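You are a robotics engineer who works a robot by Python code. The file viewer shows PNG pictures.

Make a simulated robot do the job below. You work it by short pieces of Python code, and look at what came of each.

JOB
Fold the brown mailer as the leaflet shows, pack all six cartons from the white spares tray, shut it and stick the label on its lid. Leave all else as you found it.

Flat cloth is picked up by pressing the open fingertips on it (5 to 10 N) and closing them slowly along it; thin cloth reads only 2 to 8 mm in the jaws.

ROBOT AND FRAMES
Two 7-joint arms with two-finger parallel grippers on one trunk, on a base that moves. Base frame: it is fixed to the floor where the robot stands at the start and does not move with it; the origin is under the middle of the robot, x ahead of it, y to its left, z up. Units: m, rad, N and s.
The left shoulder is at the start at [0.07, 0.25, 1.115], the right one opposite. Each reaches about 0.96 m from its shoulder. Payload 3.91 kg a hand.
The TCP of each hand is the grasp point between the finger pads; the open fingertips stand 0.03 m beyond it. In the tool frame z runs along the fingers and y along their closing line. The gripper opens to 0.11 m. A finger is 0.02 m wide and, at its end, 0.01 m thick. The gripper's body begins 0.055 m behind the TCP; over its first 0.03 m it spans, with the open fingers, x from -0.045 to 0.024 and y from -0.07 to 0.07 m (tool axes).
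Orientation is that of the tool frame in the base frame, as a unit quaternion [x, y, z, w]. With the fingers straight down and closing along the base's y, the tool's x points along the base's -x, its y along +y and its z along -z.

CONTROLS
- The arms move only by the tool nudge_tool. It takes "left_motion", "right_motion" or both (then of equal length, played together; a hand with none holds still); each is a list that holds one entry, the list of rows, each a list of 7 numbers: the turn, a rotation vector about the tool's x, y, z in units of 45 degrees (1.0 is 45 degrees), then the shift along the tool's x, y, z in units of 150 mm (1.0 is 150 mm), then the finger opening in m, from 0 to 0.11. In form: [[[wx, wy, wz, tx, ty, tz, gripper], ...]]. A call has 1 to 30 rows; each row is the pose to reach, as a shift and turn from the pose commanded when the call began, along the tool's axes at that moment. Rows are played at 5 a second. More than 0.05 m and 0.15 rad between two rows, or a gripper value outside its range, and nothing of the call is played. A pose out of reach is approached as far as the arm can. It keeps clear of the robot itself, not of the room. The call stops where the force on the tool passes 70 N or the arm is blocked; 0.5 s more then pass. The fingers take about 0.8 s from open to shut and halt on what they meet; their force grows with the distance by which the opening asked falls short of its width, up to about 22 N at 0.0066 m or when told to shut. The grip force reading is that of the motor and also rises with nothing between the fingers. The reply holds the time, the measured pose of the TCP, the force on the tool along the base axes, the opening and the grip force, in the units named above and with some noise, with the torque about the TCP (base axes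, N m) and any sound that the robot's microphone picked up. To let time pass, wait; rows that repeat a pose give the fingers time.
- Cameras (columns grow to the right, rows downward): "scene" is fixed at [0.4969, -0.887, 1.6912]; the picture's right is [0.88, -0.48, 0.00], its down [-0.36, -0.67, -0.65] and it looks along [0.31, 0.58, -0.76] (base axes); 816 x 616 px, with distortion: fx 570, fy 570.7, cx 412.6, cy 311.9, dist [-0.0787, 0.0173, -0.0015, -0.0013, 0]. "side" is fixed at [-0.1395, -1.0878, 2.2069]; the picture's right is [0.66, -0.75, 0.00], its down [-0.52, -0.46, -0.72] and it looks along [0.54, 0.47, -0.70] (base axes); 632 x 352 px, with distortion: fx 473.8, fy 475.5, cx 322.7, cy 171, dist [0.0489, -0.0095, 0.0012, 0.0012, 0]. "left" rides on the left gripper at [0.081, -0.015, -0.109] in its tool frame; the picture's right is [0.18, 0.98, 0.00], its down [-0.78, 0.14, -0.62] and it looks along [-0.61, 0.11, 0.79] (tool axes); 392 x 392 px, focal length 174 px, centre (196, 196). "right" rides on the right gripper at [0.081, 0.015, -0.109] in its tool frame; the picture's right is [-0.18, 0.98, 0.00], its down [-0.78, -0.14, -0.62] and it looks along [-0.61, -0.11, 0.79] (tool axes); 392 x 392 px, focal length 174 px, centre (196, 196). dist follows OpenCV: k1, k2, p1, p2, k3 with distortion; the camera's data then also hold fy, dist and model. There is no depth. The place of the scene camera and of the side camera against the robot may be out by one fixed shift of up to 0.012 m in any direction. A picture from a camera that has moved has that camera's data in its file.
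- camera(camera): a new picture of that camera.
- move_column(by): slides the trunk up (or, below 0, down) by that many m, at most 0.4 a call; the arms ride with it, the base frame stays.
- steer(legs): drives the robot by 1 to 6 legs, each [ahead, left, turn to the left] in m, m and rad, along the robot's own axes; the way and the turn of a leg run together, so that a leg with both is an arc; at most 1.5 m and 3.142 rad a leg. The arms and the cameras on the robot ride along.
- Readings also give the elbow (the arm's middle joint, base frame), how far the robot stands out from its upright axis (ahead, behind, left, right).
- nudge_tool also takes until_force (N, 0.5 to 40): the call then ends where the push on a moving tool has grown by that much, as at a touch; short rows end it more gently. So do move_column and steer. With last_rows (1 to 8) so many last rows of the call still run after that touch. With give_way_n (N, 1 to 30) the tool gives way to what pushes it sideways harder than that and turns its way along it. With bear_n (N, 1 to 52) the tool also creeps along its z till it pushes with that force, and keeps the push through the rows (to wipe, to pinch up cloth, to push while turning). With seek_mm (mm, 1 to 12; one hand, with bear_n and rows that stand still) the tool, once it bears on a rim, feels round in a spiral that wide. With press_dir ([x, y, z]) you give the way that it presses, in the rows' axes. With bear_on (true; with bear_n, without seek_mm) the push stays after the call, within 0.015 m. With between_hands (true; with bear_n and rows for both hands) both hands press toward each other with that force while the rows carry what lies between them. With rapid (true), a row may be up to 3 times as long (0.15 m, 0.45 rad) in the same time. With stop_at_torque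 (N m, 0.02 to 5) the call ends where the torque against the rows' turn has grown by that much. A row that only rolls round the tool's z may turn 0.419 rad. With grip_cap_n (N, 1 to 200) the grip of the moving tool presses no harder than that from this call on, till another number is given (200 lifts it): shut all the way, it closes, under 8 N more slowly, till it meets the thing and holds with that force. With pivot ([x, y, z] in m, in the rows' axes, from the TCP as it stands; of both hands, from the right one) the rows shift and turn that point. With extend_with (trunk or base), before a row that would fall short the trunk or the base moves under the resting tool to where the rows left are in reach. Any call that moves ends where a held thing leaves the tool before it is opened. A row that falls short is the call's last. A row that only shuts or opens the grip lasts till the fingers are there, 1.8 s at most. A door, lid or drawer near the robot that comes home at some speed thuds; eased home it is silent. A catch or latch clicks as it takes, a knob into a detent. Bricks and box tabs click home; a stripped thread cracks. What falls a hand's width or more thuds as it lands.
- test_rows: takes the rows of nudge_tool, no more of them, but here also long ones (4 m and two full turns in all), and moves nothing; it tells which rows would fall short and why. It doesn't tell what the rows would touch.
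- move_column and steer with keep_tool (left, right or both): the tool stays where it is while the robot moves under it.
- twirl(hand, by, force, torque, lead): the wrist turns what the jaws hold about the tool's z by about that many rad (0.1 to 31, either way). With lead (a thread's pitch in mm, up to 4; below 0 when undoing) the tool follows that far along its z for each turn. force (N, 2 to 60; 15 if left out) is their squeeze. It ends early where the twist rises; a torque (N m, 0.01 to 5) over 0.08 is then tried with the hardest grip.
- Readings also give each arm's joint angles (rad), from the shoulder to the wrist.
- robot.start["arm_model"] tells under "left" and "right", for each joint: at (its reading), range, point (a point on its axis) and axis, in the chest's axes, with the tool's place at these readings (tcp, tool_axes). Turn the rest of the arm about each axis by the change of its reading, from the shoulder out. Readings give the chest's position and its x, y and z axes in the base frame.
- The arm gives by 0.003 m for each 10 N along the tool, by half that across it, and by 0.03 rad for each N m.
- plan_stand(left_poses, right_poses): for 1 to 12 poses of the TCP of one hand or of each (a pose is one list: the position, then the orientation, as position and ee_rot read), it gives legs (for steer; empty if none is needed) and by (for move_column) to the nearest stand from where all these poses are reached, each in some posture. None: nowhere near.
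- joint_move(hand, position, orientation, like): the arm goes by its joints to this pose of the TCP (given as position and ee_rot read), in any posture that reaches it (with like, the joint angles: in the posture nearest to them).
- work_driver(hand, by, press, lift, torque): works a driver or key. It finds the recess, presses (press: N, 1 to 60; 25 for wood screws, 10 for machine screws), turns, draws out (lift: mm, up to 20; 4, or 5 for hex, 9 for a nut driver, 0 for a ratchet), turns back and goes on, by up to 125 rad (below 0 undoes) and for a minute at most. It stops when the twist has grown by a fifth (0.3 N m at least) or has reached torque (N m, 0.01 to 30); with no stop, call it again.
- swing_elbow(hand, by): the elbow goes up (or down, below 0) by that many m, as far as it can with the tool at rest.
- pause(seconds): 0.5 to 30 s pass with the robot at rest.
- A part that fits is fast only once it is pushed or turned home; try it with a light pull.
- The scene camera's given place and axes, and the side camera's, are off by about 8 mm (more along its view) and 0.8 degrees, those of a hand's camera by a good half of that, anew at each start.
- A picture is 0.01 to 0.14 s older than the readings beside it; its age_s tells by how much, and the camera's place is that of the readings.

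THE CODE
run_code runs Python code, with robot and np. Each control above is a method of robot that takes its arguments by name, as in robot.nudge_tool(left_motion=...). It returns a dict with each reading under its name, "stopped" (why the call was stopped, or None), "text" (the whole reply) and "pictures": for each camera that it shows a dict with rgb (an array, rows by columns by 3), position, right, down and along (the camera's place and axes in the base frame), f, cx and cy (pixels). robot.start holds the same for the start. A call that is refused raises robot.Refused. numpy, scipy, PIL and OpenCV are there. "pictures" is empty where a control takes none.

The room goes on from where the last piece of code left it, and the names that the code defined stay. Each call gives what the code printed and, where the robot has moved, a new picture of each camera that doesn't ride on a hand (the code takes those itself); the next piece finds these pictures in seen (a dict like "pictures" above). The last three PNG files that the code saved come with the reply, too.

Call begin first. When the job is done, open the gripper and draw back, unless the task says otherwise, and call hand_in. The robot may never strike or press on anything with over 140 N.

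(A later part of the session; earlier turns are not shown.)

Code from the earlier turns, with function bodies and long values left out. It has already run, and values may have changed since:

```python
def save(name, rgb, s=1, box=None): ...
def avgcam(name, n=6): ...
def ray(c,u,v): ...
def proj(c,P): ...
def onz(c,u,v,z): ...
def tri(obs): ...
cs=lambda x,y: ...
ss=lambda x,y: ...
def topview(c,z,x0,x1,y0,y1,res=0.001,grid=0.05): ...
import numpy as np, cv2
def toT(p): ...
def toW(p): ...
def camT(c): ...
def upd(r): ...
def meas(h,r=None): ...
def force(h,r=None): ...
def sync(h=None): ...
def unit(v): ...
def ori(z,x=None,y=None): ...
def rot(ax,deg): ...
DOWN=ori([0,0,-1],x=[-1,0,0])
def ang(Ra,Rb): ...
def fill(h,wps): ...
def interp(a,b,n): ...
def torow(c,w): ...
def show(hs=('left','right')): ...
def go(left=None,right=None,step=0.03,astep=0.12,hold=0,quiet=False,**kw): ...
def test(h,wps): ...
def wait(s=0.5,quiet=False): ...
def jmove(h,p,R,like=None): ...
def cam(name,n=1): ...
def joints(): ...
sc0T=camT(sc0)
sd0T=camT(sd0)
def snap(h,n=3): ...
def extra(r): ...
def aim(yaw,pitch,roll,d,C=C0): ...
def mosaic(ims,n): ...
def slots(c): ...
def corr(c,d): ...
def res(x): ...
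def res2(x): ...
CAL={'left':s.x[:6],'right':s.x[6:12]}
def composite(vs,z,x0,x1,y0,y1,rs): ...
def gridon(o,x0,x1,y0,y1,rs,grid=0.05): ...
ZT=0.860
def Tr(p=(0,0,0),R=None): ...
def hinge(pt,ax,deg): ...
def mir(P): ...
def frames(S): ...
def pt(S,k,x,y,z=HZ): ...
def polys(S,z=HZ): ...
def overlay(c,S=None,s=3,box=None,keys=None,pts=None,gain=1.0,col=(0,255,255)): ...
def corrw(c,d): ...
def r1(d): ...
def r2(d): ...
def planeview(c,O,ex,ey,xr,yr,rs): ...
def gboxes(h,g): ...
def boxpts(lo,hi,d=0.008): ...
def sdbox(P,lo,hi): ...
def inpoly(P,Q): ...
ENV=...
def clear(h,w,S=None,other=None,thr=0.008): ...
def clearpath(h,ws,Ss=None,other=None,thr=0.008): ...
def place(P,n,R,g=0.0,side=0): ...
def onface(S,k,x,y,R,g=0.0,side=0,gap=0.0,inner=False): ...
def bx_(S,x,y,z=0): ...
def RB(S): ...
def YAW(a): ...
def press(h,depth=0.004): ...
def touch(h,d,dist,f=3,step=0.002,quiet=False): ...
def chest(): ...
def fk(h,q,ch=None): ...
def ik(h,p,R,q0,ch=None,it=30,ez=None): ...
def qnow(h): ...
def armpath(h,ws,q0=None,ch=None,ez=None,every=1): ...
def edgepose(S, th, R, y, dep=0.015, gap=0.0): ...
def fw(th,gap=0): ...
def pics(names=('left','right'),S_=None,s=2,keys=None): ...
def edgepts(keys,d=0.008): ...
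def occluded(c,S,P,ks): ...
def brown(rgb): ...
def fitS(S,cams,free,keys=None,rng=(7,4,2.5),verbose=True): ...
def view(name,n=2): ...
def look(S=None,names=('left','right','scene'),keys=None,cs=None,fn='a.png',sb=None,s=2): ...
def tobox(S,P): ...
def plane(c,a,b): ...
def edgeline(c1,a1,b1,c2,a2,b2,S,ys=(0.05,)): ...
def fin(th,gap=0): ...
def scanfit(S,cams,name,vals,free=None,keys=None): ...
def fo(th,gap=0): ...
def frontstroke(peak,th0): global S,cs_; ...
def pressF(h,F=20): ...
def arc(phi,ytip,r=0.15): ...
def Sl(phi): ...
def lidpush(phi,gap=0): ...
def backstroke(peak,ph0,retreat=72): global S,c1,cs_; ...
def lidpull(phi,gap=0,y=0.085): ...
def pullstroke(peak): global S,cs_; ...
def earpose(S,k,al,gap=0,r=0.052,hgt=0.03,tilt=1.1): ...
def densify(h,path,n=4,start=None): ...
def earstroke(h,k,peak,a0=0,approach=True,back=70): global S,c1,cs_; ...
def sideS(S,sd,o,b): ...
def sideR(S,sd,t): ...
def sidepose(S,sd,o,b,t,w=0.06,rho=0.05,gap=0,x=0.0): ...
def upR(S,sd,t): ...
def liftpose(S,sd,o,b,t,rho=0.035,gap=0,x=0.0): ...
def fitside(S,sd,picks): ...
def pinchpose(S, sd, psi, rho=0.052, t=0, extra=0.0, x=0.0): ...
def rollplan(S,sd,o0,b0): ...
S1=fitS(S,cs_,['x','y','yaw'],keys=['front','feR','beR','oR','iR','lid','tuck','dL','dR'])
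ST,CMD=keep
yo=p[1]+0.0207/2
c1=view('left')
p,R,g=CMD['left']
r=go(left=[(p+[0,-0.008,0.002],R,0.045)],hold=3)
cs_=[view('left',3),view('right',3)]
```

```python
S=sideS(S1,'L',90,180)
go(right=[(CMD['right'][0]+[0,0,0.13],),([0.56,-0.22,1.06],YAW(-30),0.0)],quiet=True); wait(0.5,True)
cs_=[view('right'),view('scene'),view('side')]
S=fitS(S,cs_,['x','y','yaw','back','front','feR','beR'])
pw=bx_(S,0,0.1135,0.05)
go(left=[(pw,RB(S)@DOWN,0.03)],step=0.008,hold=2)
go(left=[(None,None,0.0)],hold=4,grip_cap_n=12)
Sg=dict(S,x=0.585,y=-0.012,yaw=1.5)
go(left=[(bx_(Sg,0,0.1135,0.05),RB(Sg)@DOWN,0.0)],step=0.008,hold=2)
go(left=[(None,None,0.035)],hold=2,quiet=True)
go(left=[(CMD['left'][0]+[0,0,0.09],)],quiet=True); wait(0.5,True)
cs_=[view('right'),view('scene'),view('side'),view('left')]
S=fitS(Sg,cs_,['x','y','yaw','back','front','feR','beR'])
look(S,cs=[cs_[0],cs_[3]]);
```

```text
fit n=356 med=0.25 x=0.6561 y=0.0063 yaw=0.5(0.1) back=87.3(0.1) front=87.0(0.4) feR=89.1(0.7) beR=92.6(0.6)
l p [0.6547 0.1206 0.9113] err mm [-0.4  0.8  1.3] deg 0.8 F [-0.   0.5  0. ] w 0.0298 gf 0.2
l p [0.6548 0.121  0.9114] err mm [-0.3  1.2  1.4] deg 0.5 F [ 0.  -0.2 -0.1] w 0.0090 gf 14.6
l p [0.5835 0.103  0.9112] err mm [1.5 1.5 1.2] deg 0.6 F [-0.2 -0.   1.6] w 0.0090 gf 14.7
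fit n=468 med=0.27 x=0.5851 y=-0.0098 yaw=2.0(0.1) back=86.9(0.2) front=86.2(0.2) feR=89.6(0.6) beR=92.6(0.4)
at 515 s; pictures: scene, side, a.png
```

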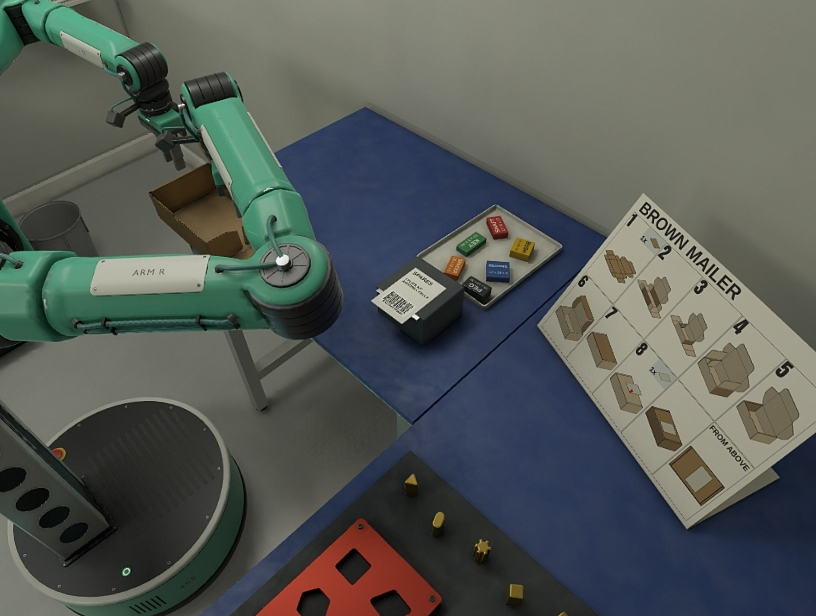

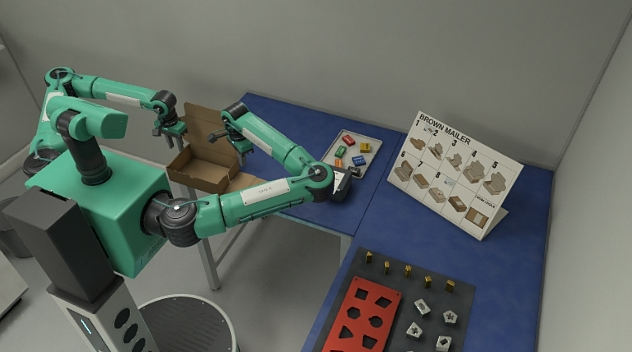

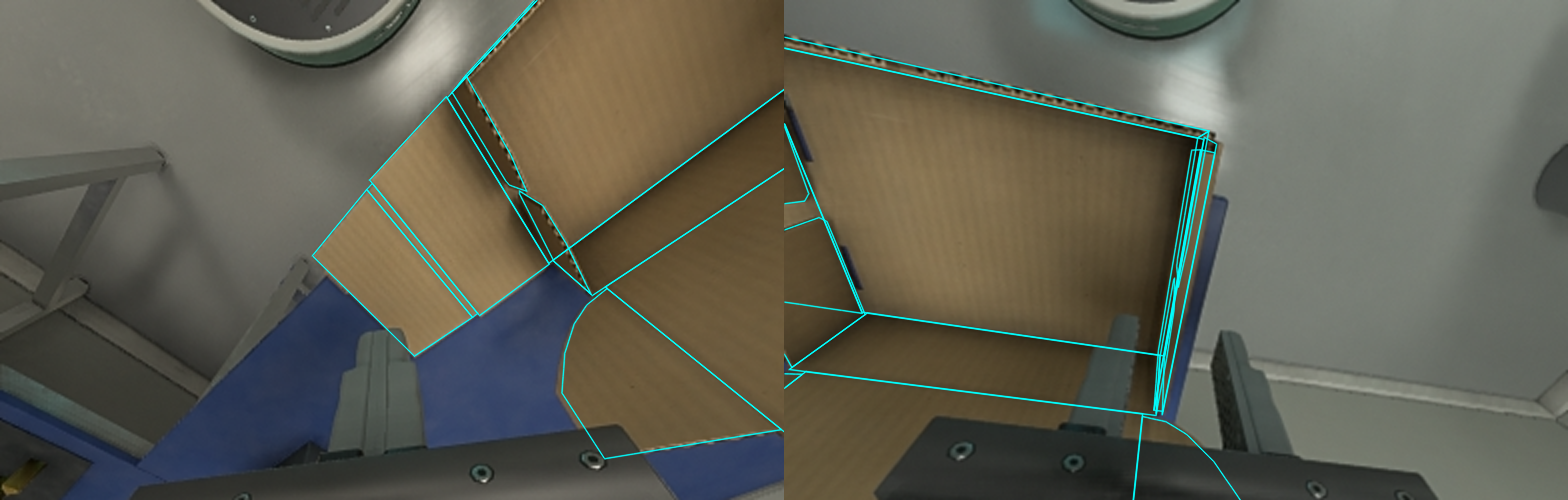

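```python
c=cs_[0]
for uv in [(330,277),(215,388),(137,463)]: print(onz(c,uv[0]/2,uv[1]/2,0.86))
print(pt(S,'iR',-0.068,-0.263), pt(S,'oR',-0.075,-0.188))
ENV['table']=((0.546,-1.5,0.80),(1.18,0.135,ZT))
def ramp(S,sd,o,b,t,x,dep=0.02,gap=0.0,head=0):
    sg=1 if sd=='L' else -1
    R=rot([0,0,1],head)@upR(S,sd,t); E=pt(sideS(S,sd,o,b),'i'+sd,x,sg*0.263,0.0)
    return (E-R@np.array([0.011+gap,0,0.03-dep]),R,0.0)
seq=[(0,0,55,-0.069,0.025),(6,4,57,-0.069,0.025),(12,8,60,-0.066,0.025),(17,10,62,-0.045,0.028),(22,12,62,-0.01,0.03),(30,14,62,0,0.03)]
ws=[ramp(S,'R',*a,head=-8) for a in seq]; Ss=[sideS(S,'R',*a[:2]) for a in seq]
a=ramp(S,'R',0,0,55,-0.069,0.025,0.008,head=-8)
pre=[(a[0]+[-0.04,-0.03,0.12],a[1],0.0),(a[0]+[-0.04,-0.0,0.0],),a]
hL=(bx_(S,0.005,0.05,0.033),RB(S)@DOWN,0.05)
for w,S_ in zip(fill('right',pre)+ws,[S]*3+Ss):
    print(np.round(w[0],4),{k:round(float(v)*1e3,1) for k,v in clear('right',w,S_,hL,0.012).items()})
armpath('right',pre+ws,every=2); print(test('right',pre+ws))
```

```text
[ 0.5489 -0.2774  0.86  ]
[ 0.5526 -0.464   0.86  ]
[ 0.5562 -0.6511  0.86  ]
[ 0.5263 -0.275   0.8615] [ 0.5167 -0.2003  0.8615]
[ 0.4837 -0.3199  0.9673] {}
[ 0.4837 -0.2899  0.8473] {'body/table': 11.7}
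[ 0.5237 -0.2899  0.8473] {'f+/iR': 8.8, 'f-/iR': 8.9, 'F+/iR': 7.8, 'F-/iR': 7.9, 'f+/table': 9.2, 'F+/table': 7.3, 'body/table': -18.0}
[ 0.5242 -0.2854  0.8539] {'f+/iR': 0.9, 'f-/iR': 1.1, 'F+/iR': -0.2, 'F-/iR': 0.1, 'f+/table': 8.7, 'F+/table': 6.8, 'body/table': -11.5}
[ 0.5241 -0.2839  0.8739] {'f+/iR': 1.0, 'f-/iR': 1.2, 'F+/iR': -0.0, 'F-/iR': 0.2, 'f+/table': 9.1, 'F+/table': 8.3, 'body/table': 6.1}
[ 0.527  -0.2793  0.8933] {'f+/iR': 1.0, 'f-/iR': 0.9, 'F+/iR': 0.0, 'F-/iR': -0.2, 'f+/table': 11.8}
[ 0.5482 -0.2707  0.906 ] {'f+/iR': 1.3, 'f-/iR': 0.6, 'F+/iR': 0.0, 'F-/iR': -0.9}
[ 0.5831 -0.2612  0.9189] {'f+/iR': -1.5, 'f-/iR': -2.0, 'F+/iR': -0.3, 'F-/iR': -1.3}
[ 0.5927 -0.2486  0.9383] {'f+/iR': -5.5, 'f-/iR': -6.1, 'F+/iR': -0.9, 'F-/iR': -2.2}
0 [ 1.17  1.6  -1.46  2.25 -0.8   0.81 -1.29] elb [ 0.17 -0.68  1.16]  
2 [ 1.03  1.35 -1.58  2.06 -0.86  0.63 -1.44] elb [ 0.25 -0.67  1.11]  
4 [ 1.06  1.37 -1.56  2.09 -0.82  0.64 -1.42] elb [ 0.25 -0.67  1.12]  
6 [ 1.08  1.34 -1.5   2.06 -0.71  0.67 -1.45] elb [ 0.26 -0.67  1.11]  
8 [ 1.17  1.24 -1.49  1.99 -0.75  0.71 -1.31] elb [ 0.3  -0.65  1.11]  
every row is in reach
at 515 s; pictures: scene, side
```

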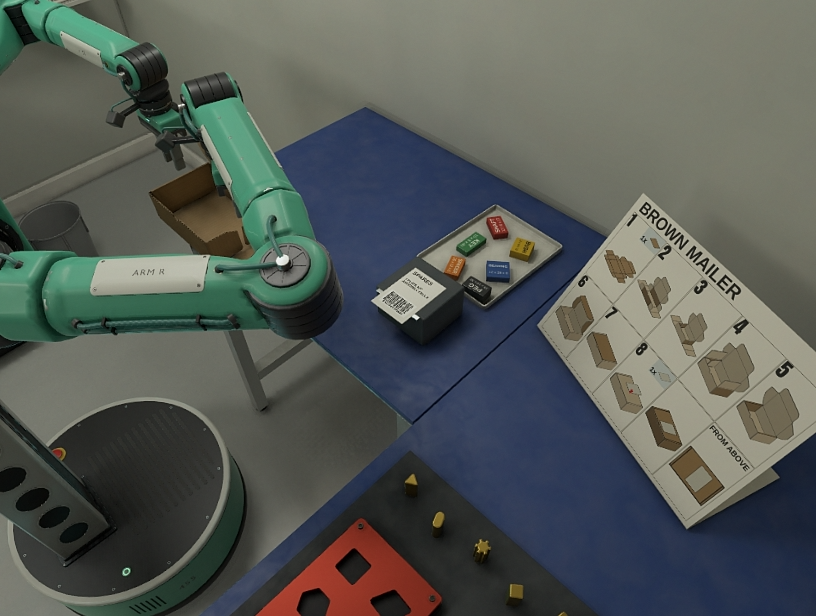

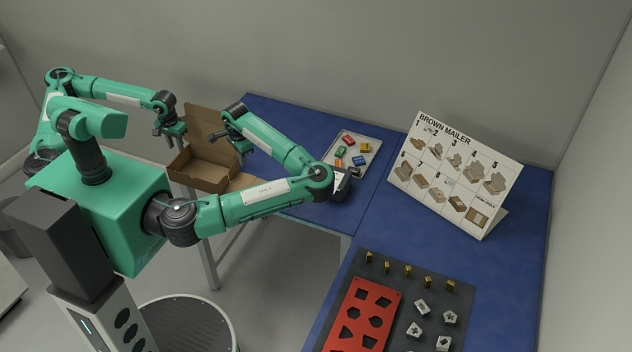

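```python
ENV['table']=((0.548,-1.5,0.80),(1.18,0.135,ZT))
for t in (40,46,52):
    for head in (-15,-28,-40):
        a=ramp(S,'R',0,0,t,-0.069,0.02,0.006,head=head)
        print(t,head,{k:round(float(v)*1e3,1) for k,v in clear('right',a,S,hL,0.015).items() if 'table' in k})
```

```text
40 -15 {'f+/table': 11.3, 'F+/table': 10.9, 'body/table': 9.9}
40 -28 {'f+/table': 10.5, 'F+/table': 13.6, 'body/table': 14.6}
40 -40 {'f+/table': 10.3}
46 -15 {'f+/table': 10.9, 'F+/table': 10.9, 'body/table': 0.6}
46 -28 {'f+/table': 9.6, 'F+/table': 13.6, 'body/table': 10.5}
46 -40 {'f+/table': 9.0}
52 -15 {'f+/table': 10.4, 'F+/table': 10.8, 'body/table': -8.8}
52 -28 {'f+/table': 8.7, 'F+/table': 13.5, 'body/table': 7.4}
52 -40 {'f+/table': 7.8}
at 515 s; pictures: none, as the robot has not moved
```

```python
ENV['disp']=((0.625,-0.575,ZT),(0.81,-0.43,0.95))
seq=[(0,0,46,-0.066,0.02,0,-28),(5,3,47,-0.066,0.02,0,-28),(10,6,49,-0.066,0.021,0,-28),(14,8,53,-0.062,0.024,0,-24),(18,10,58,-0.04,0.026,0,-18),(23,12,60,-0.01,0.026,0,-12)]
ws=[ramp(S,'R',*a) for a in seq]; Ss=[sideS(S,'R',*a[:2]) for a in seq]
a=ramp(S,'R',0,0,46,-0.066,0.02,0.006,head=-28)
pre=[(a[0]+[-0.04,-0.02,0.12],a[1],0.0),(a[0]+[-0.035,-0.0,0.0],),a]
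clearpath('right',densify('right',pre,5),S,hL); clearpath('right',ws,Ss,hL)
go(right=pre[:1],quiet=True)
go(left=[(hL[0]+[0,0,0.11],hL[1],0.05),(hL[0]+[0,0,0.008],)],quiet=True); pressF('left',20)
go(right=pre[1:2],quiet=True); go(right=[a],step=0.006,hold=3); c1=view('right')
go(right=ws[:3],step=0.006,hold=3); c2=view('right')
look(None,cs=[c1,c2]);
```

```text
right clear: f+/iR 6@14, f-/iR 6@14, F+/iR 6@14, F-/iR 6@14, f+/table 7@14, body/table 8@14
right clear: f+/iR -1@5, f-/iR -2@5, F+/iR 0@3, F-/iR -2@4, f+/table 5@0, body/table 8@0
  STOPPED stopped in row 6 (left hand): the force on the tool changed by as much as was asked; the commanded pose now lies on the row's line, as far along as th
l p [0.5891 0.0423 0.8918] err mm [-0.   0.5  7.1] deg 0.6 F [-0.5  2.8 20. ] w 0.0498 gf 0.0
r p [ 0.5197 -0.29    0.8555] err mm [-0.2  2.   0.8] deg 0.2 F [-0.1  0.3  0.2] w 0.0000 gf 10.5
r p [ 0.5206 -0.2834  0.8915] err mm [-1.4  0.6  1. ] deg 0.2 F [ 0.1 -0.5 -0.4] w 0.0000 gf 10.5
at 531 s; pictures: scene, side, a.png
```

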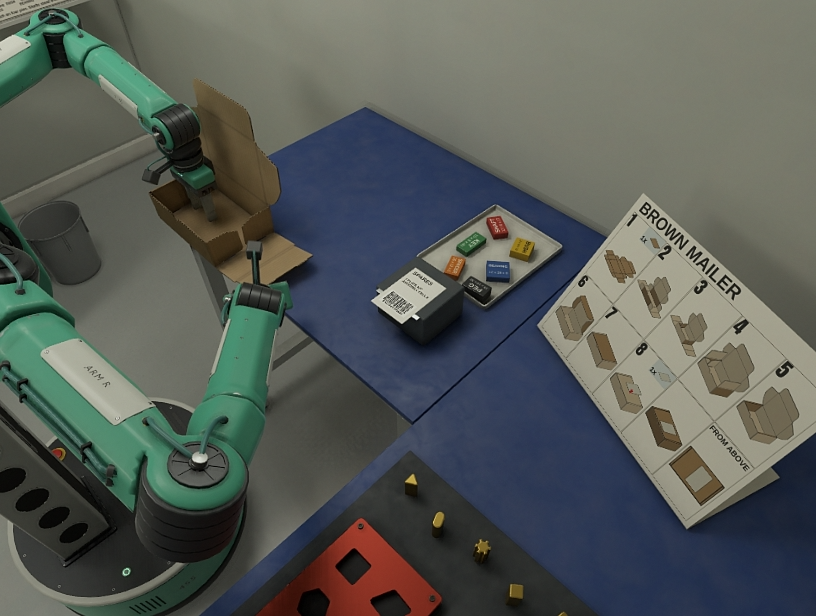

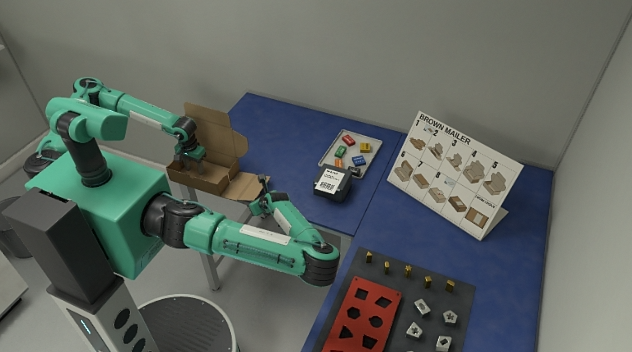

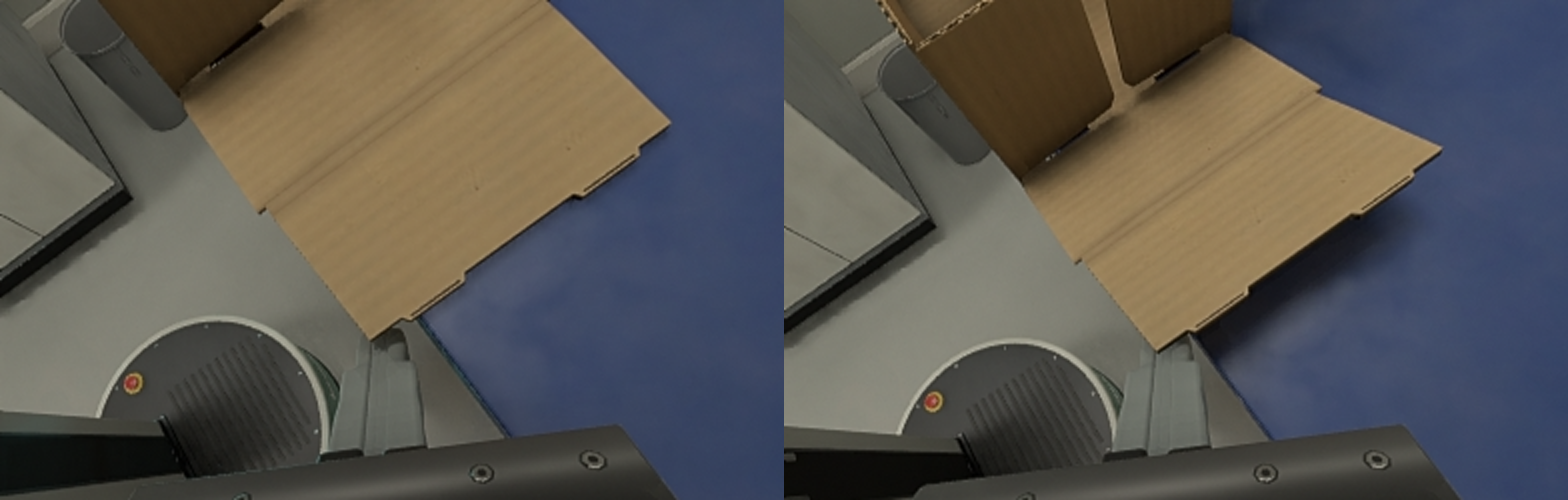

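```python
def liftpose(S,sd,o,b,t,rho=0.035,gap=0,x=0.0,head=0):
    sg=1 if sd=='L' else -1
    return onface(sideS(S,sd,o,b),'i'+sd,x,sg*(0.194+rho),rot([0,0,1],head)@upR(S,sd,t),0.0,gap=gap)
seq=[(16,8,54,-0.063,0.023,0,-24),(24,10,60,-0.061,0.023,0,-18)]
ws=[ramp(S,'R',*a) for a in seq]; Ss=[sideS(S,'R',*a[:2]) for a in seq]
seq=[(33,12,65,0.045,0,-0.055,-12),(42,14,68,0.04,0,-0.035,-6),(50,16,70,0.036,0,0,0),(65,16,72,0.035,0,0,0),(80,16,72,0.035,0,0,0),(90,20,72,0.04),(90,35,70,0.045),(90,50,65,0.045),(90,65,60,0.045),(90,80,55,0.045),(90,95,50,0.045),(90,110,42,0.045)]
ws+=[liftpose(S,'R',*a) for a in seq]; Ss+=[sideS(S,'R',*a[:2]) for a in seq]
clearpath('right',ws,Ss,CMD['left'],thr=0.015); armpath('right',ws,every=3)
go(right=ws[:5],step=0.007,hold=3); c1=view('right'); joints()
go(right=ws[5:8],step=0.007,hold=3); c2=view('right'); show(['left'])
look(None,cs=[c1,c2]);
```

```text
right clear: f+/iR 0@7, f-/iR -1@1, F+/iR 1@0, F-/iR -1@0, f+/sR 15@6, f-/sR 15@6
0 [ 1.06  1.44 -1.5   2.26 -1.27  0.45 -0.79] elb [ 0.22 -0.68  1.13]  
3 [ 1.04  1.28 -1.37  2.06 -0.64  0.7  -1.42] elb [ 0.28 -0.66  1.1 ]  
6 [ 1.11  1.07 -1.37  1.98 -0.65  0.73 -1.35] elb [ 0.35 -0.62  1.07]  
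9 [ 1.32  0.96 -1.51  2.03 -0.87  0.63 -1.04] elb [ 0.4 -0.6  1.1]  
12 [ 1.52  0.85 -1.73  2.04 -1.16  0.65 -0.71] elb [ 0.44 -0.57  1.14]  
13 [ 1.6   0.8  -1.81  2.04 -1.27  0.71 -0.57] elb [ 0.46 -0.55  1.17]  
r p [ 0.5903 -0.2228  0.9557] err mm [-2.1 -0.1  0.8] deg 0.1 F [-0.  -0.8 -0.3] w 0.0000 gf 10.3
l q [1.616, 0.511, -1.834, 1.967, -1.634, 1.333, -1.653] elbow [0.53  0.399 1.173]
r q [1.091, 1.169, -1.368, 1.95, -0.602, 0.82, -1.452] elbow [ 0.322 -0.64   1.088]
chest [ 0.099 -0.03   1.162] base [ 0.092 -0.025] head -0.2
r p [ 0.5875 -0.1387  0.9892] err mm [-2.1  1.8  0.1] deg 0.2 F [ 0.3 -2.3 -0.7] w 0.0000 gf 11.2
l p [0.5892 0.0422 0.8918] err mm [0.  0.4 7.1] deg 0.6 F [-0.6  2.1 19.7] w 0.0498 gf 0.1
at 540 s; pictures: scene, side, a.png
```

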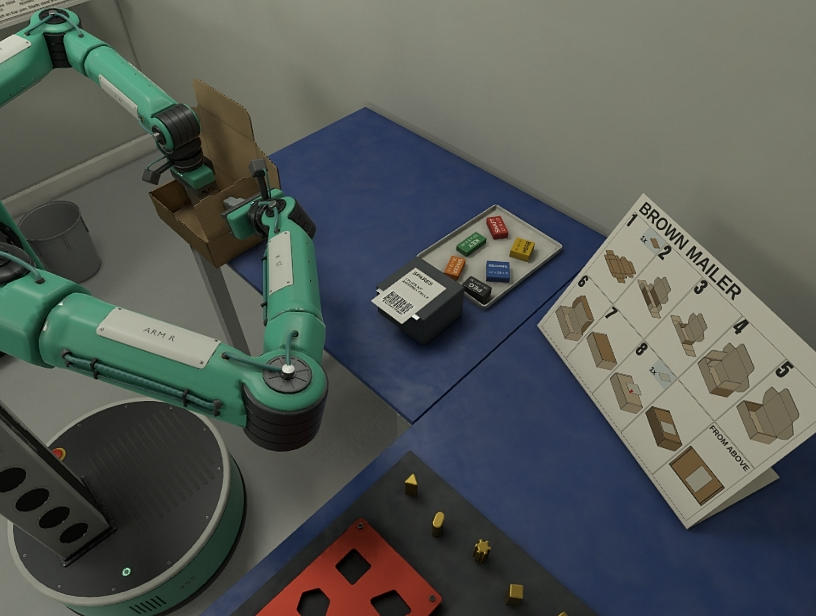

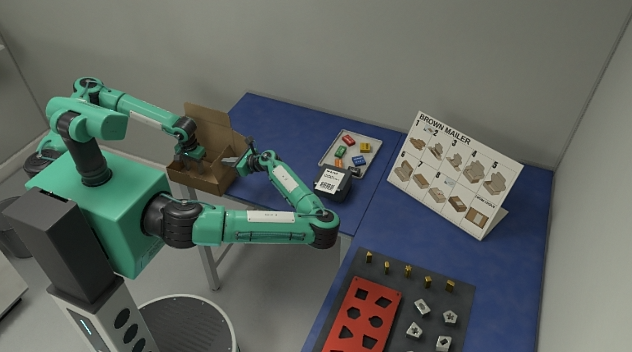

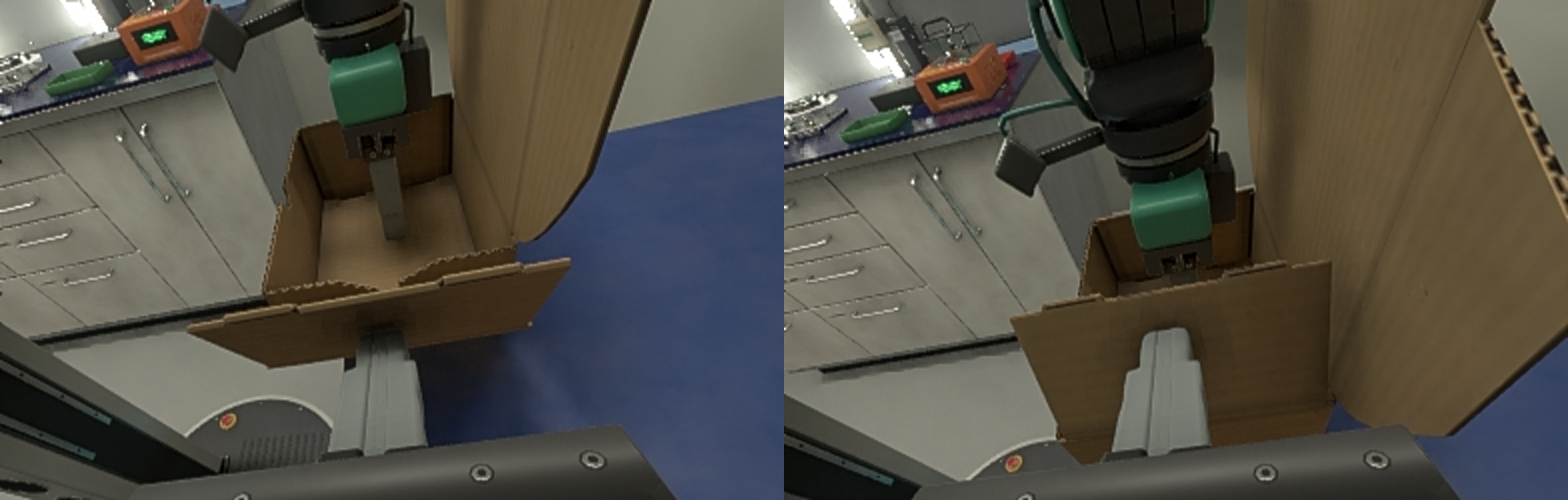

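```python
go(right=ws[8:11],step=0.006,hold=3)
go(right=ws[11:13],step=0.006,hold=3)
go(right=ws[13:],step=0.006,hold=3); c1=view('right')
back=ws[12:7:-1]+[liftpose(S,'R',75,25,70,0.04),liftpose(S,'R',55,25,70,0.04)]
go(right=back,step=0.012,hold=2)
cs_=[view('right'),view('scene'),view('side'),view('left')]
S1=fitS(S,cs_,['x','y','yaw'],keys=['front','oL','iL','lid','tuck','dL','dR'])
S=sideS(S1,'R',70,61)
look(S,cs=[c1,cs_[0]],keys=['oR','sR','iR']);
```

```text
r p [ 0.5867 -0.1023  0.9827] err mm [-1.6  1.1  0.1] deg 0.3 F [ 1.2 -1.1  1.8] w 0.0000 gf 10.1
r p [ 0.5853 -0.0923  0.9622] err mm [-2.7  0.7  0.1] deg 0.4 F [0.5 0.  2. ] w 0.0000 gf 10.6
r p [ 0.5856 -0.0887  0.9524] err mm [-2.4  2.   0.5] deg 0.3 F [0.1 0.1 1.9] w 0.0000 gf 10.9
r p [ 0.5898 -0.2086  0.9683] err mm [-2.3  0.7  2.3] deg 0.3 F [-0.5  0.2  0.3] w 0.0000 gf 11.2
fit n=226 med=0.26 x=0.5847 y=-0.0083 yaw=1.9(0.1)
at 549 s; pictures: scene, side, a.png
```

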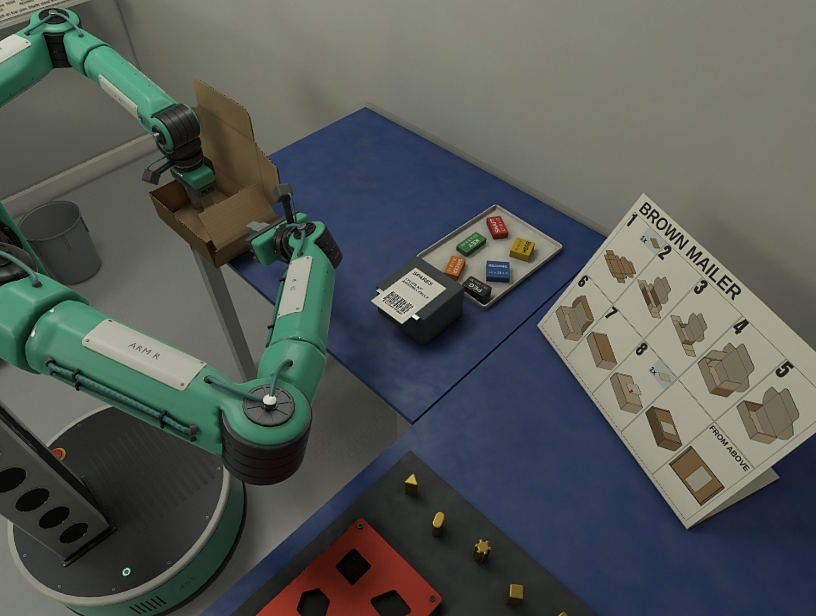

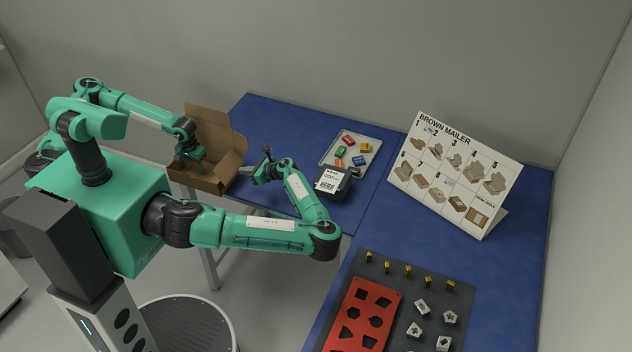

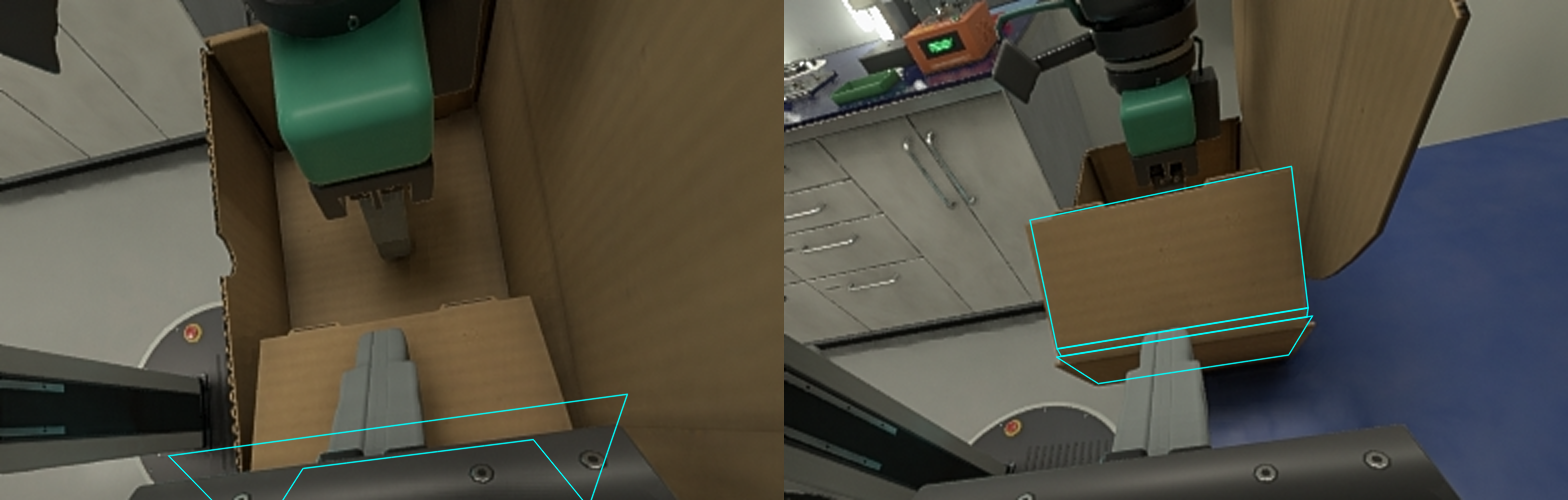

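```python
ws,Ss=rollplan(S,'R',66,61)
ws=ws[:5]+[pinchpose(S,'R',psi,rho,t,e) for psi,rho,t,e in ((80,0.052,9,0.008),(68,0.053,4,0.004),(55,0.055,0,0.002),(42,0.057,0,0.002),(30,0.06,0,0.002))]
a=sidepose(S,'R',66,61,30,0.07,0.045,gap=0.02)
pre=[(bx_(S,0,-0.25,0.16),upR(S,'R',50),0.0),(a[0]+[0,-0.03,0.04],a[1],0.07),a]
clearpath('right',densify('right',pre,6),S,CMD['left']); armpath('right',pre+ws,every=4)
go(right=pre,quiet=True,grip_cap_n=200)
go(right=ws[:5],step=0.006,hold=3); c1=view('right')
for w in ws[5:]: go(right=[w],step=0.004,hold=2)
go(right=[(bx_(S,0,-0.119+0.0155,0.037),RB(S)@DOWN,0.031)],step=0.004,hold=3)
show(['left'])
look(None,cs=[c1,view('right')]);
```

```text
right clear: 
0 [ 1.41  1.21 -1.43  2.   -0.92  1.03 -1.03] elb [ 0.32 -0.65  1.14]  
4 [ 1.41  0.88 -1.44  2.06 -1.45  1.2  -2.03] elb [ 0.43 -0.58  1.12]  
8 [ 1.51  0.61 -1.56  2.   -1.59  1.41 -1.79] elb [ 0.5  -0.5   1.14]  
12 [ 1.5   0.54 -1.66  1.96 -1.67  1.48 -1.74] elb [ 0.52 -0.47  1.14]  
r p [ 0.5834 -0.1144  0.9603] err mm [-4.9  1.9  0.4] deg 0.4 F [ 0.5 -0.2  0.9] w 0.0701 gf 0.1
r p [ 0.5854 -0.1035  0.9532] err mm [-2.5  2.2 -1. ] deg 0.3 F [-0.2 -0.3  1.1] w 0.0673 gf 0.0
r p [ 0.5847 -0.0994  0.9453] err mm [-3.1  2.4 -0.9] deg 0.2 F [ 0.5 -0.4  1.2] w 0.0604 gf 0.6
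r p [ 0.5861 -0.0983  0.9359] err mm [-1.7  2.1 -0.1] deg 0.1 F [-0.3  0.4  1.8] w 0.0557 gf 0.4
r p [ 0.5845 -0.102   0.9241] err mm [-3.3  1.7 -0.2] deg 0.3 F [-0.5 -0.6  4.2] w 0.0482 gf 0.6
  STOPPED stopped in row 5 (right hand): the held thing left the tool; the commanded pose is now the measured one
r p [ 0.5878 -0.1054  0.915 ] err mm [0. 0. 0.] deg 0.0 F [-0.7 -3.2  5.2] w 0.0443 gf 0.2
r p [ 0.5865 -0.1136  0.8972] err mm [-1.6 -1.9  0.2] deg 0.7 F [0.2 0.  0.7] w 0.0285 gf 15.3
l p [0.5901 0.0416 0.893 ] err mm [-0.3 -1.3  0.4] deg 0.2 F [-0.1  0.3  1.7] w 0.0498 gf 0.2
at 568 s; pictures: scene, side, a.png
```

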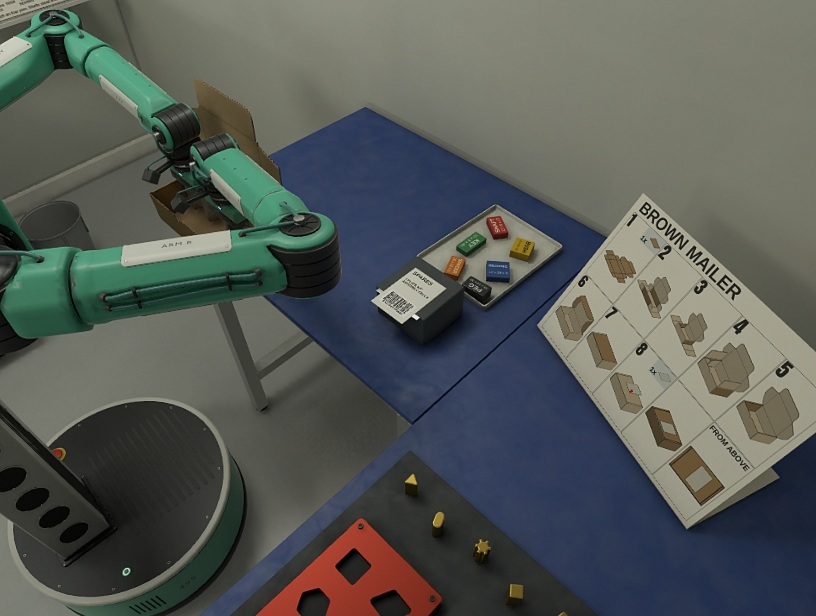

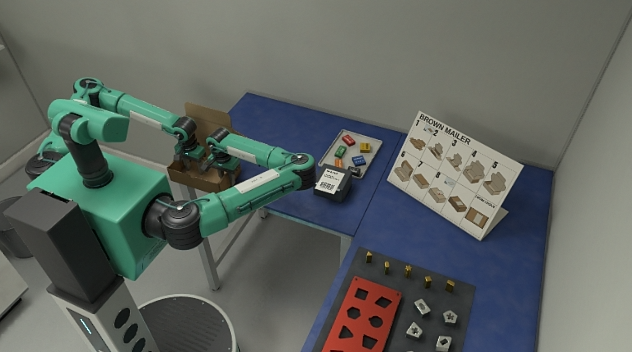

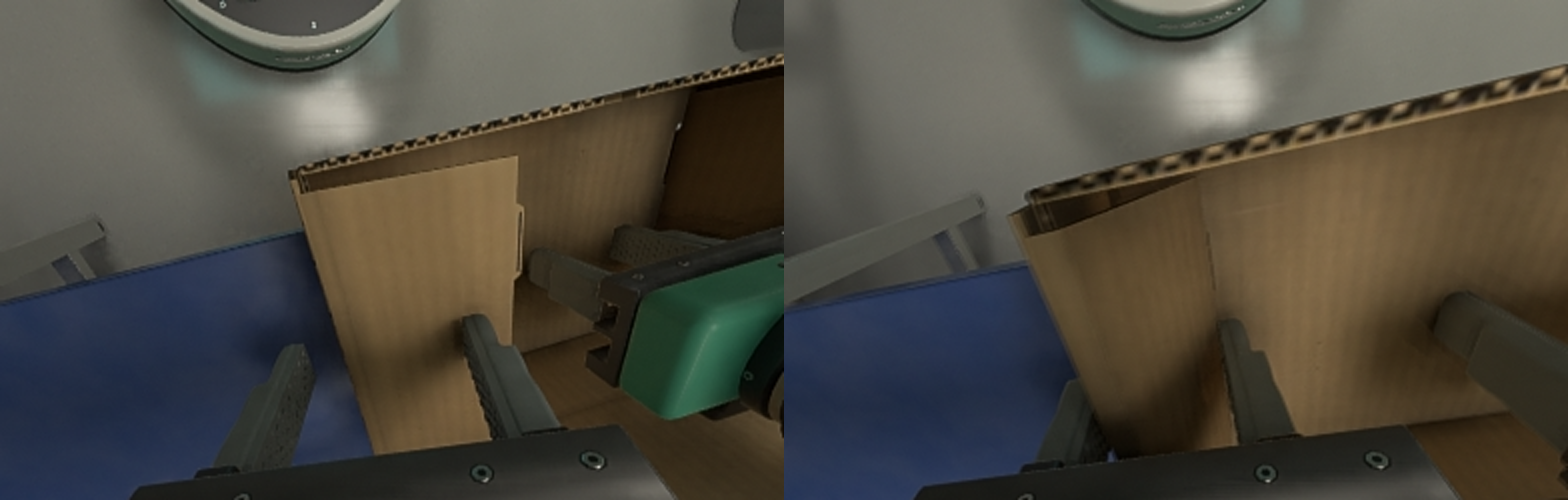

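```python
go(left=[(CMD['left'][0]+[0,0,0.004],)],quiet=True)
p,R,g=CMD['right']
for i,w in enumerate((0.022,0.015,0.0,0.0,0.0,0.0)):
    fz=force('right')[2]
    p=p+[0,-0.002 if i<3 else 0,np.clip(fz/3000,-0.002,0.002)]
    r=go(right=[(p,R,w)],hold=4)
    if r['right_width']<0.0105: break
print(r['text'][-300:])
cs_=[view('left',3),view('right',3)]
look(None,cs=cs_);
```

```text
r p [ 0.5876 -0.1162  0.8958] err mm [-0.5 -2.4 -1. ] deg 0.9 F [ 0.  -0.6  1.7] w 0.0259 gf 11.7
r p [ 0.5862 -0.1171  0.8972] err mm [-1.9 -1.3 -0.2] deg 1.0 F [0.1 0.4 1.6] w 0.0218 gf 19.1
r p [ 0.5868 -0.1188  0.8996] err mm [-1.3 -1.   1.7] deg 0.9 F [-0.1 -0.3  1.2] w 0.0189 gf 17.4
r p [ 0.5868 -0.1188  0.8995] err mm [-1.3 -1.   1.2] deg 0.8 F [-0.5 -0.8  1.3] w 0.0184 gf 16.3
r p [ 0.5842 -0.1189  0.8998] err mm [-3.9 -1.1  1.1] deg 0.2 F [ 0.  -0.3  0.5] w 0.0090 gf 21.4
 about the tool's z of: [4.712, -1.222]
trunk travel left (down, up): [-0.589, 0.351]
robot x, y, heading: [0.0955, 0.0034, 0.293]
stands out: [0.537, 0.29, 0.503, 0.52]
chest position: [0.1059, 0.0022, 1.1544]
chest axes: [[0.9573, 0.2891, -0.0042], [-0.2891, 0.9573, 0.0001], [0.0041, 0.0011, 1.0]]
at 575 s; pictures: scene, side, a.png
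```

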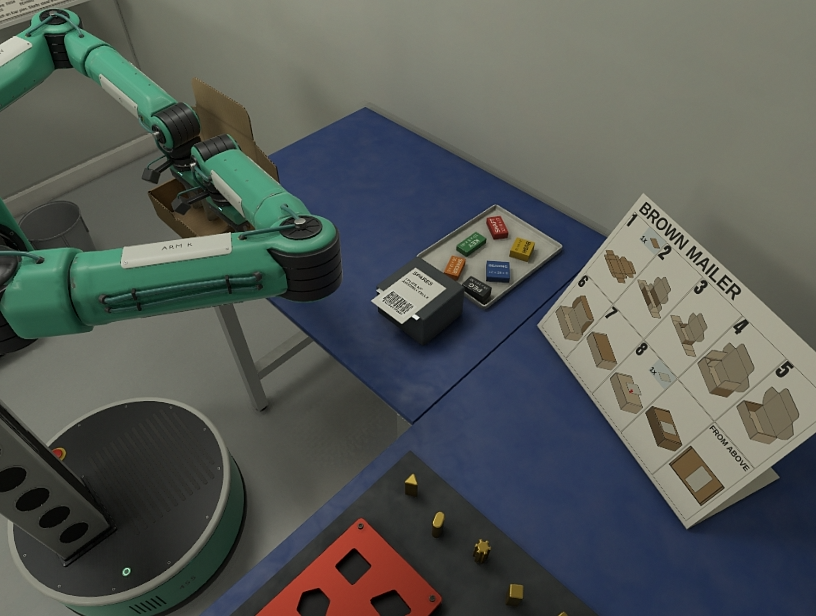

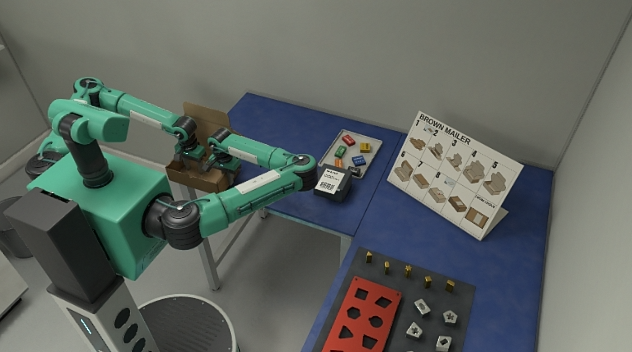

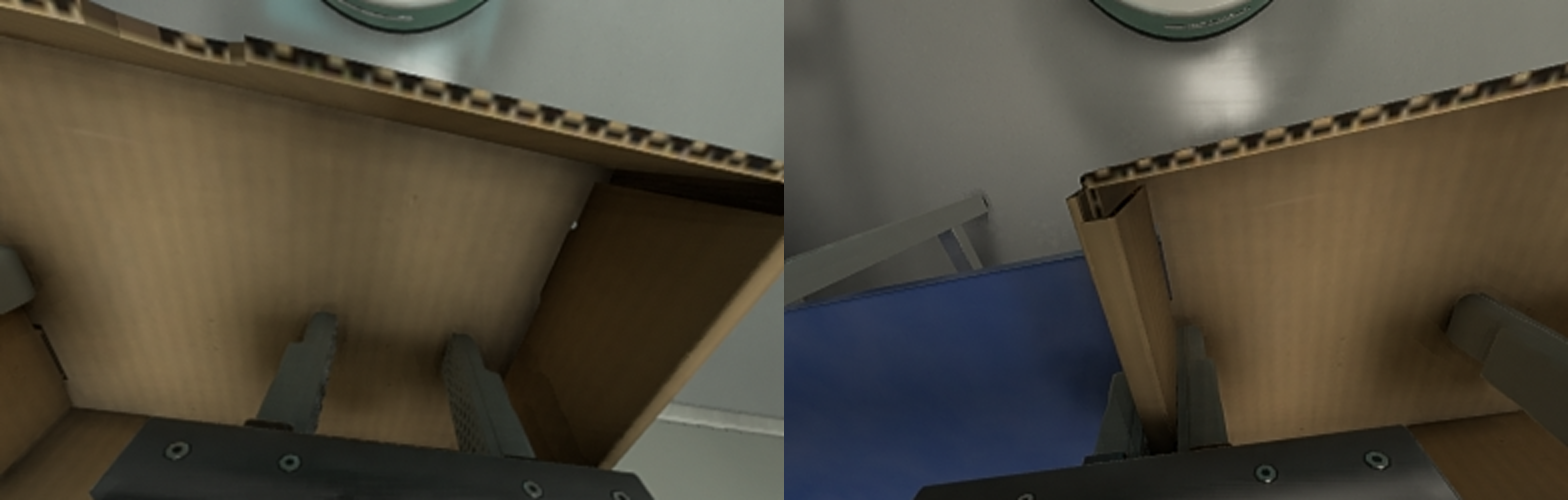

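```python
S=sideS(S,'R',90,180)
go(left=[(CMD['left'][0]+[0,0,0.12],),([0.56,0.2,1.06],YAW(20),0.05)],quiet=True); wait(0.5,True)
cs_=[view('left'),view('scene'),view('side')]
S=fitS(S,cs_,['x','y','yaw','back'])
sync('right'); rel=np.linalg.inv(frames(S)['floor'])@Tr(*CMD['right'][:2])
Sg=dict(S,x=0.66,y=-0.13,yaw=1.5); M=frames(Sg)['floor']@rel
go(right=[(M[:3,3],M[:3,:3],0.0)],step=0.01,hold=2,grip_cap_n=14)
go(right=[(None,None,0.04)],hold=3,quiet=True)
go(right=[(CMD['right'][0]+[0,0,0.11],),([0.62,-0.24,1.05],YAW(-30),0.0)],left=[(None,),([0.60,0.0,1.08],YAW(45),0.0)],quiet=True); wait(0.5,True)
cs_=[view('left'),view('right'),view('scene'),view('side')]
S=fitS(Sg,cs_,['x','y','yaw','back','front','lid'])
look(None,cs=cs_[:2]);
```

```text
fit n=265 med=0.43 x=0.5848 y=-0.0051 yaw=2.3(0.1) back=86.8(0.1)
r p [ 0.6601 -0.2454  0.8989] err mm [ 0.8 -3.2  0.4] deg 0.2 F [ 0.3  0.1 -0.7] w 0.0093 gf 13.7
fit n=346 med=0.34 x=0.6626 y=-0.1306 yaw=1.1(0.1) back=86.6(0.6) front=82.7(0.4) lid=0.4(0.8)
at 587 s; pictures: scene, side, a.png
```

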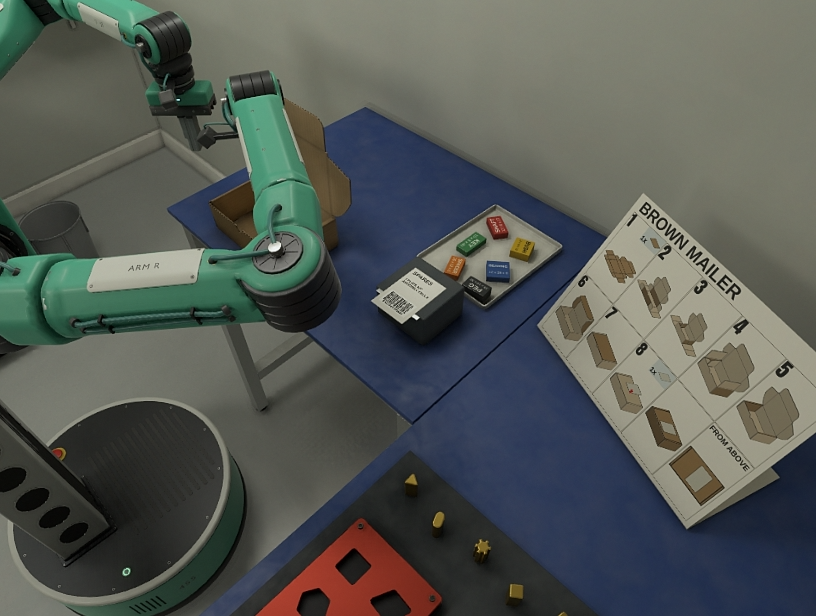

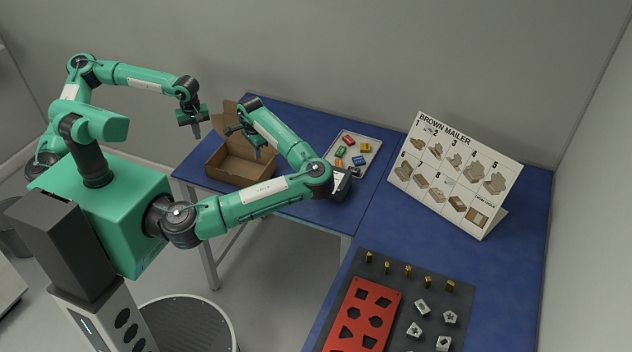

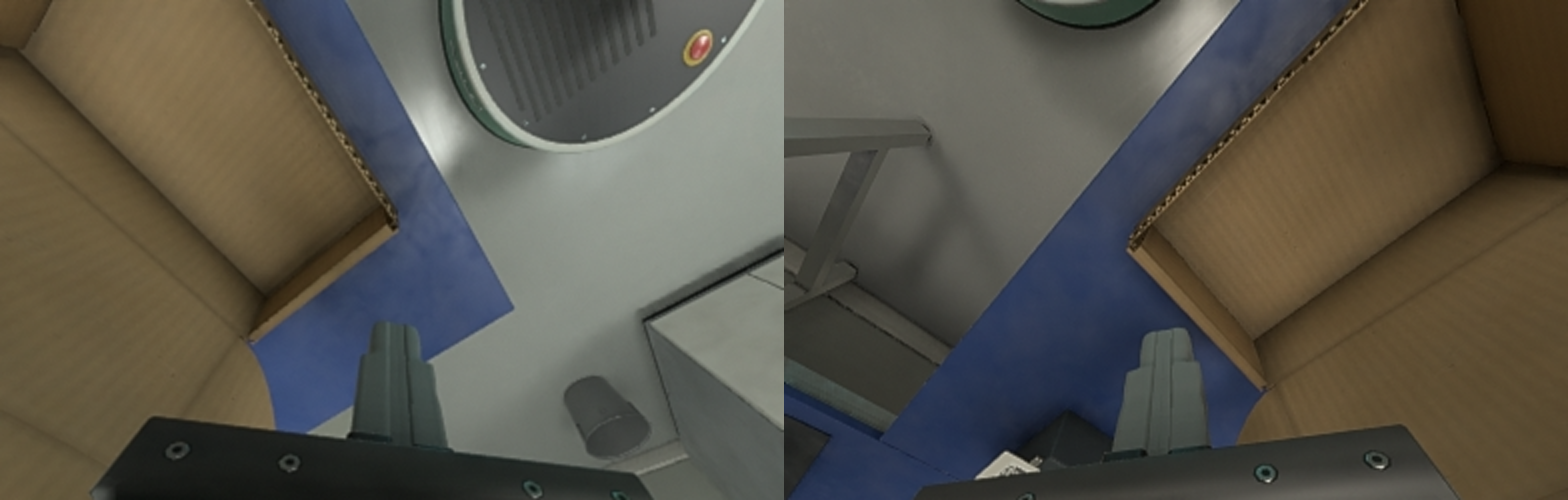

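```python
scC=corrw(sc0T,CAL['scene']); sdC=corrw(sd0T,CAL['side'])
for a,b in [((643.5,193),(1078,162)),((537,326),(948,440)),((687,529),(1322,685))]:
    print(tri([(scC,*a),(sdC,150+b[0]/4,70+b[1]/4)]))
S['front']=86.5
go(right=[([0.55,-0.34,1.12],YAW(0),0.0)],left=[([0.45,0.30,1.10],YAW(20),0.0)],quiet=True)
r=upd(robot.move_column(by=0.05)); sync()
r=upd(robot.steer(legs=[[0.17,-0.15,0]])); print(extra(r),r['stopped']); sync(); joints(); show()
```

```text
(array([ 0.9868, -0.7374,  1.1382]), [0.0001, 0.0001])
(array([ 0.8582, -0.6814,  0.8684]), [0.0007, 0.0007])
(array([ 0.7326, -1.0763,  0.8373]), [0.0006, 0.0006])
[] None
l q [2.039, 1.356, -1.581, 2.395, -1.171, 1.796, -1.707] elbow [0.439 0.457 1.251]
r q [1.874, 1.141, -1.464, 2.11, -1.258, 1.822, -2.124] elbow [ 0.51  -0.788  1.262]
chest [ 0.274 -0.18   1.203] base [ 0.266 -0.179] head -0.2
l p [0.6231 0.1459 1.1497] err mm [0. 0. 0.] deg 0.0 F [-0.2  0.1 -0.3] w 0.0000 gf 12.9
r p [ 0.7215 -0.4946  1.1695] err mm [0. 0. 0.] deg 0.0 F [ 0.   1.  -0.2] w 0.0000 gf 3.8
at 593 s; pictures: scene, side
```

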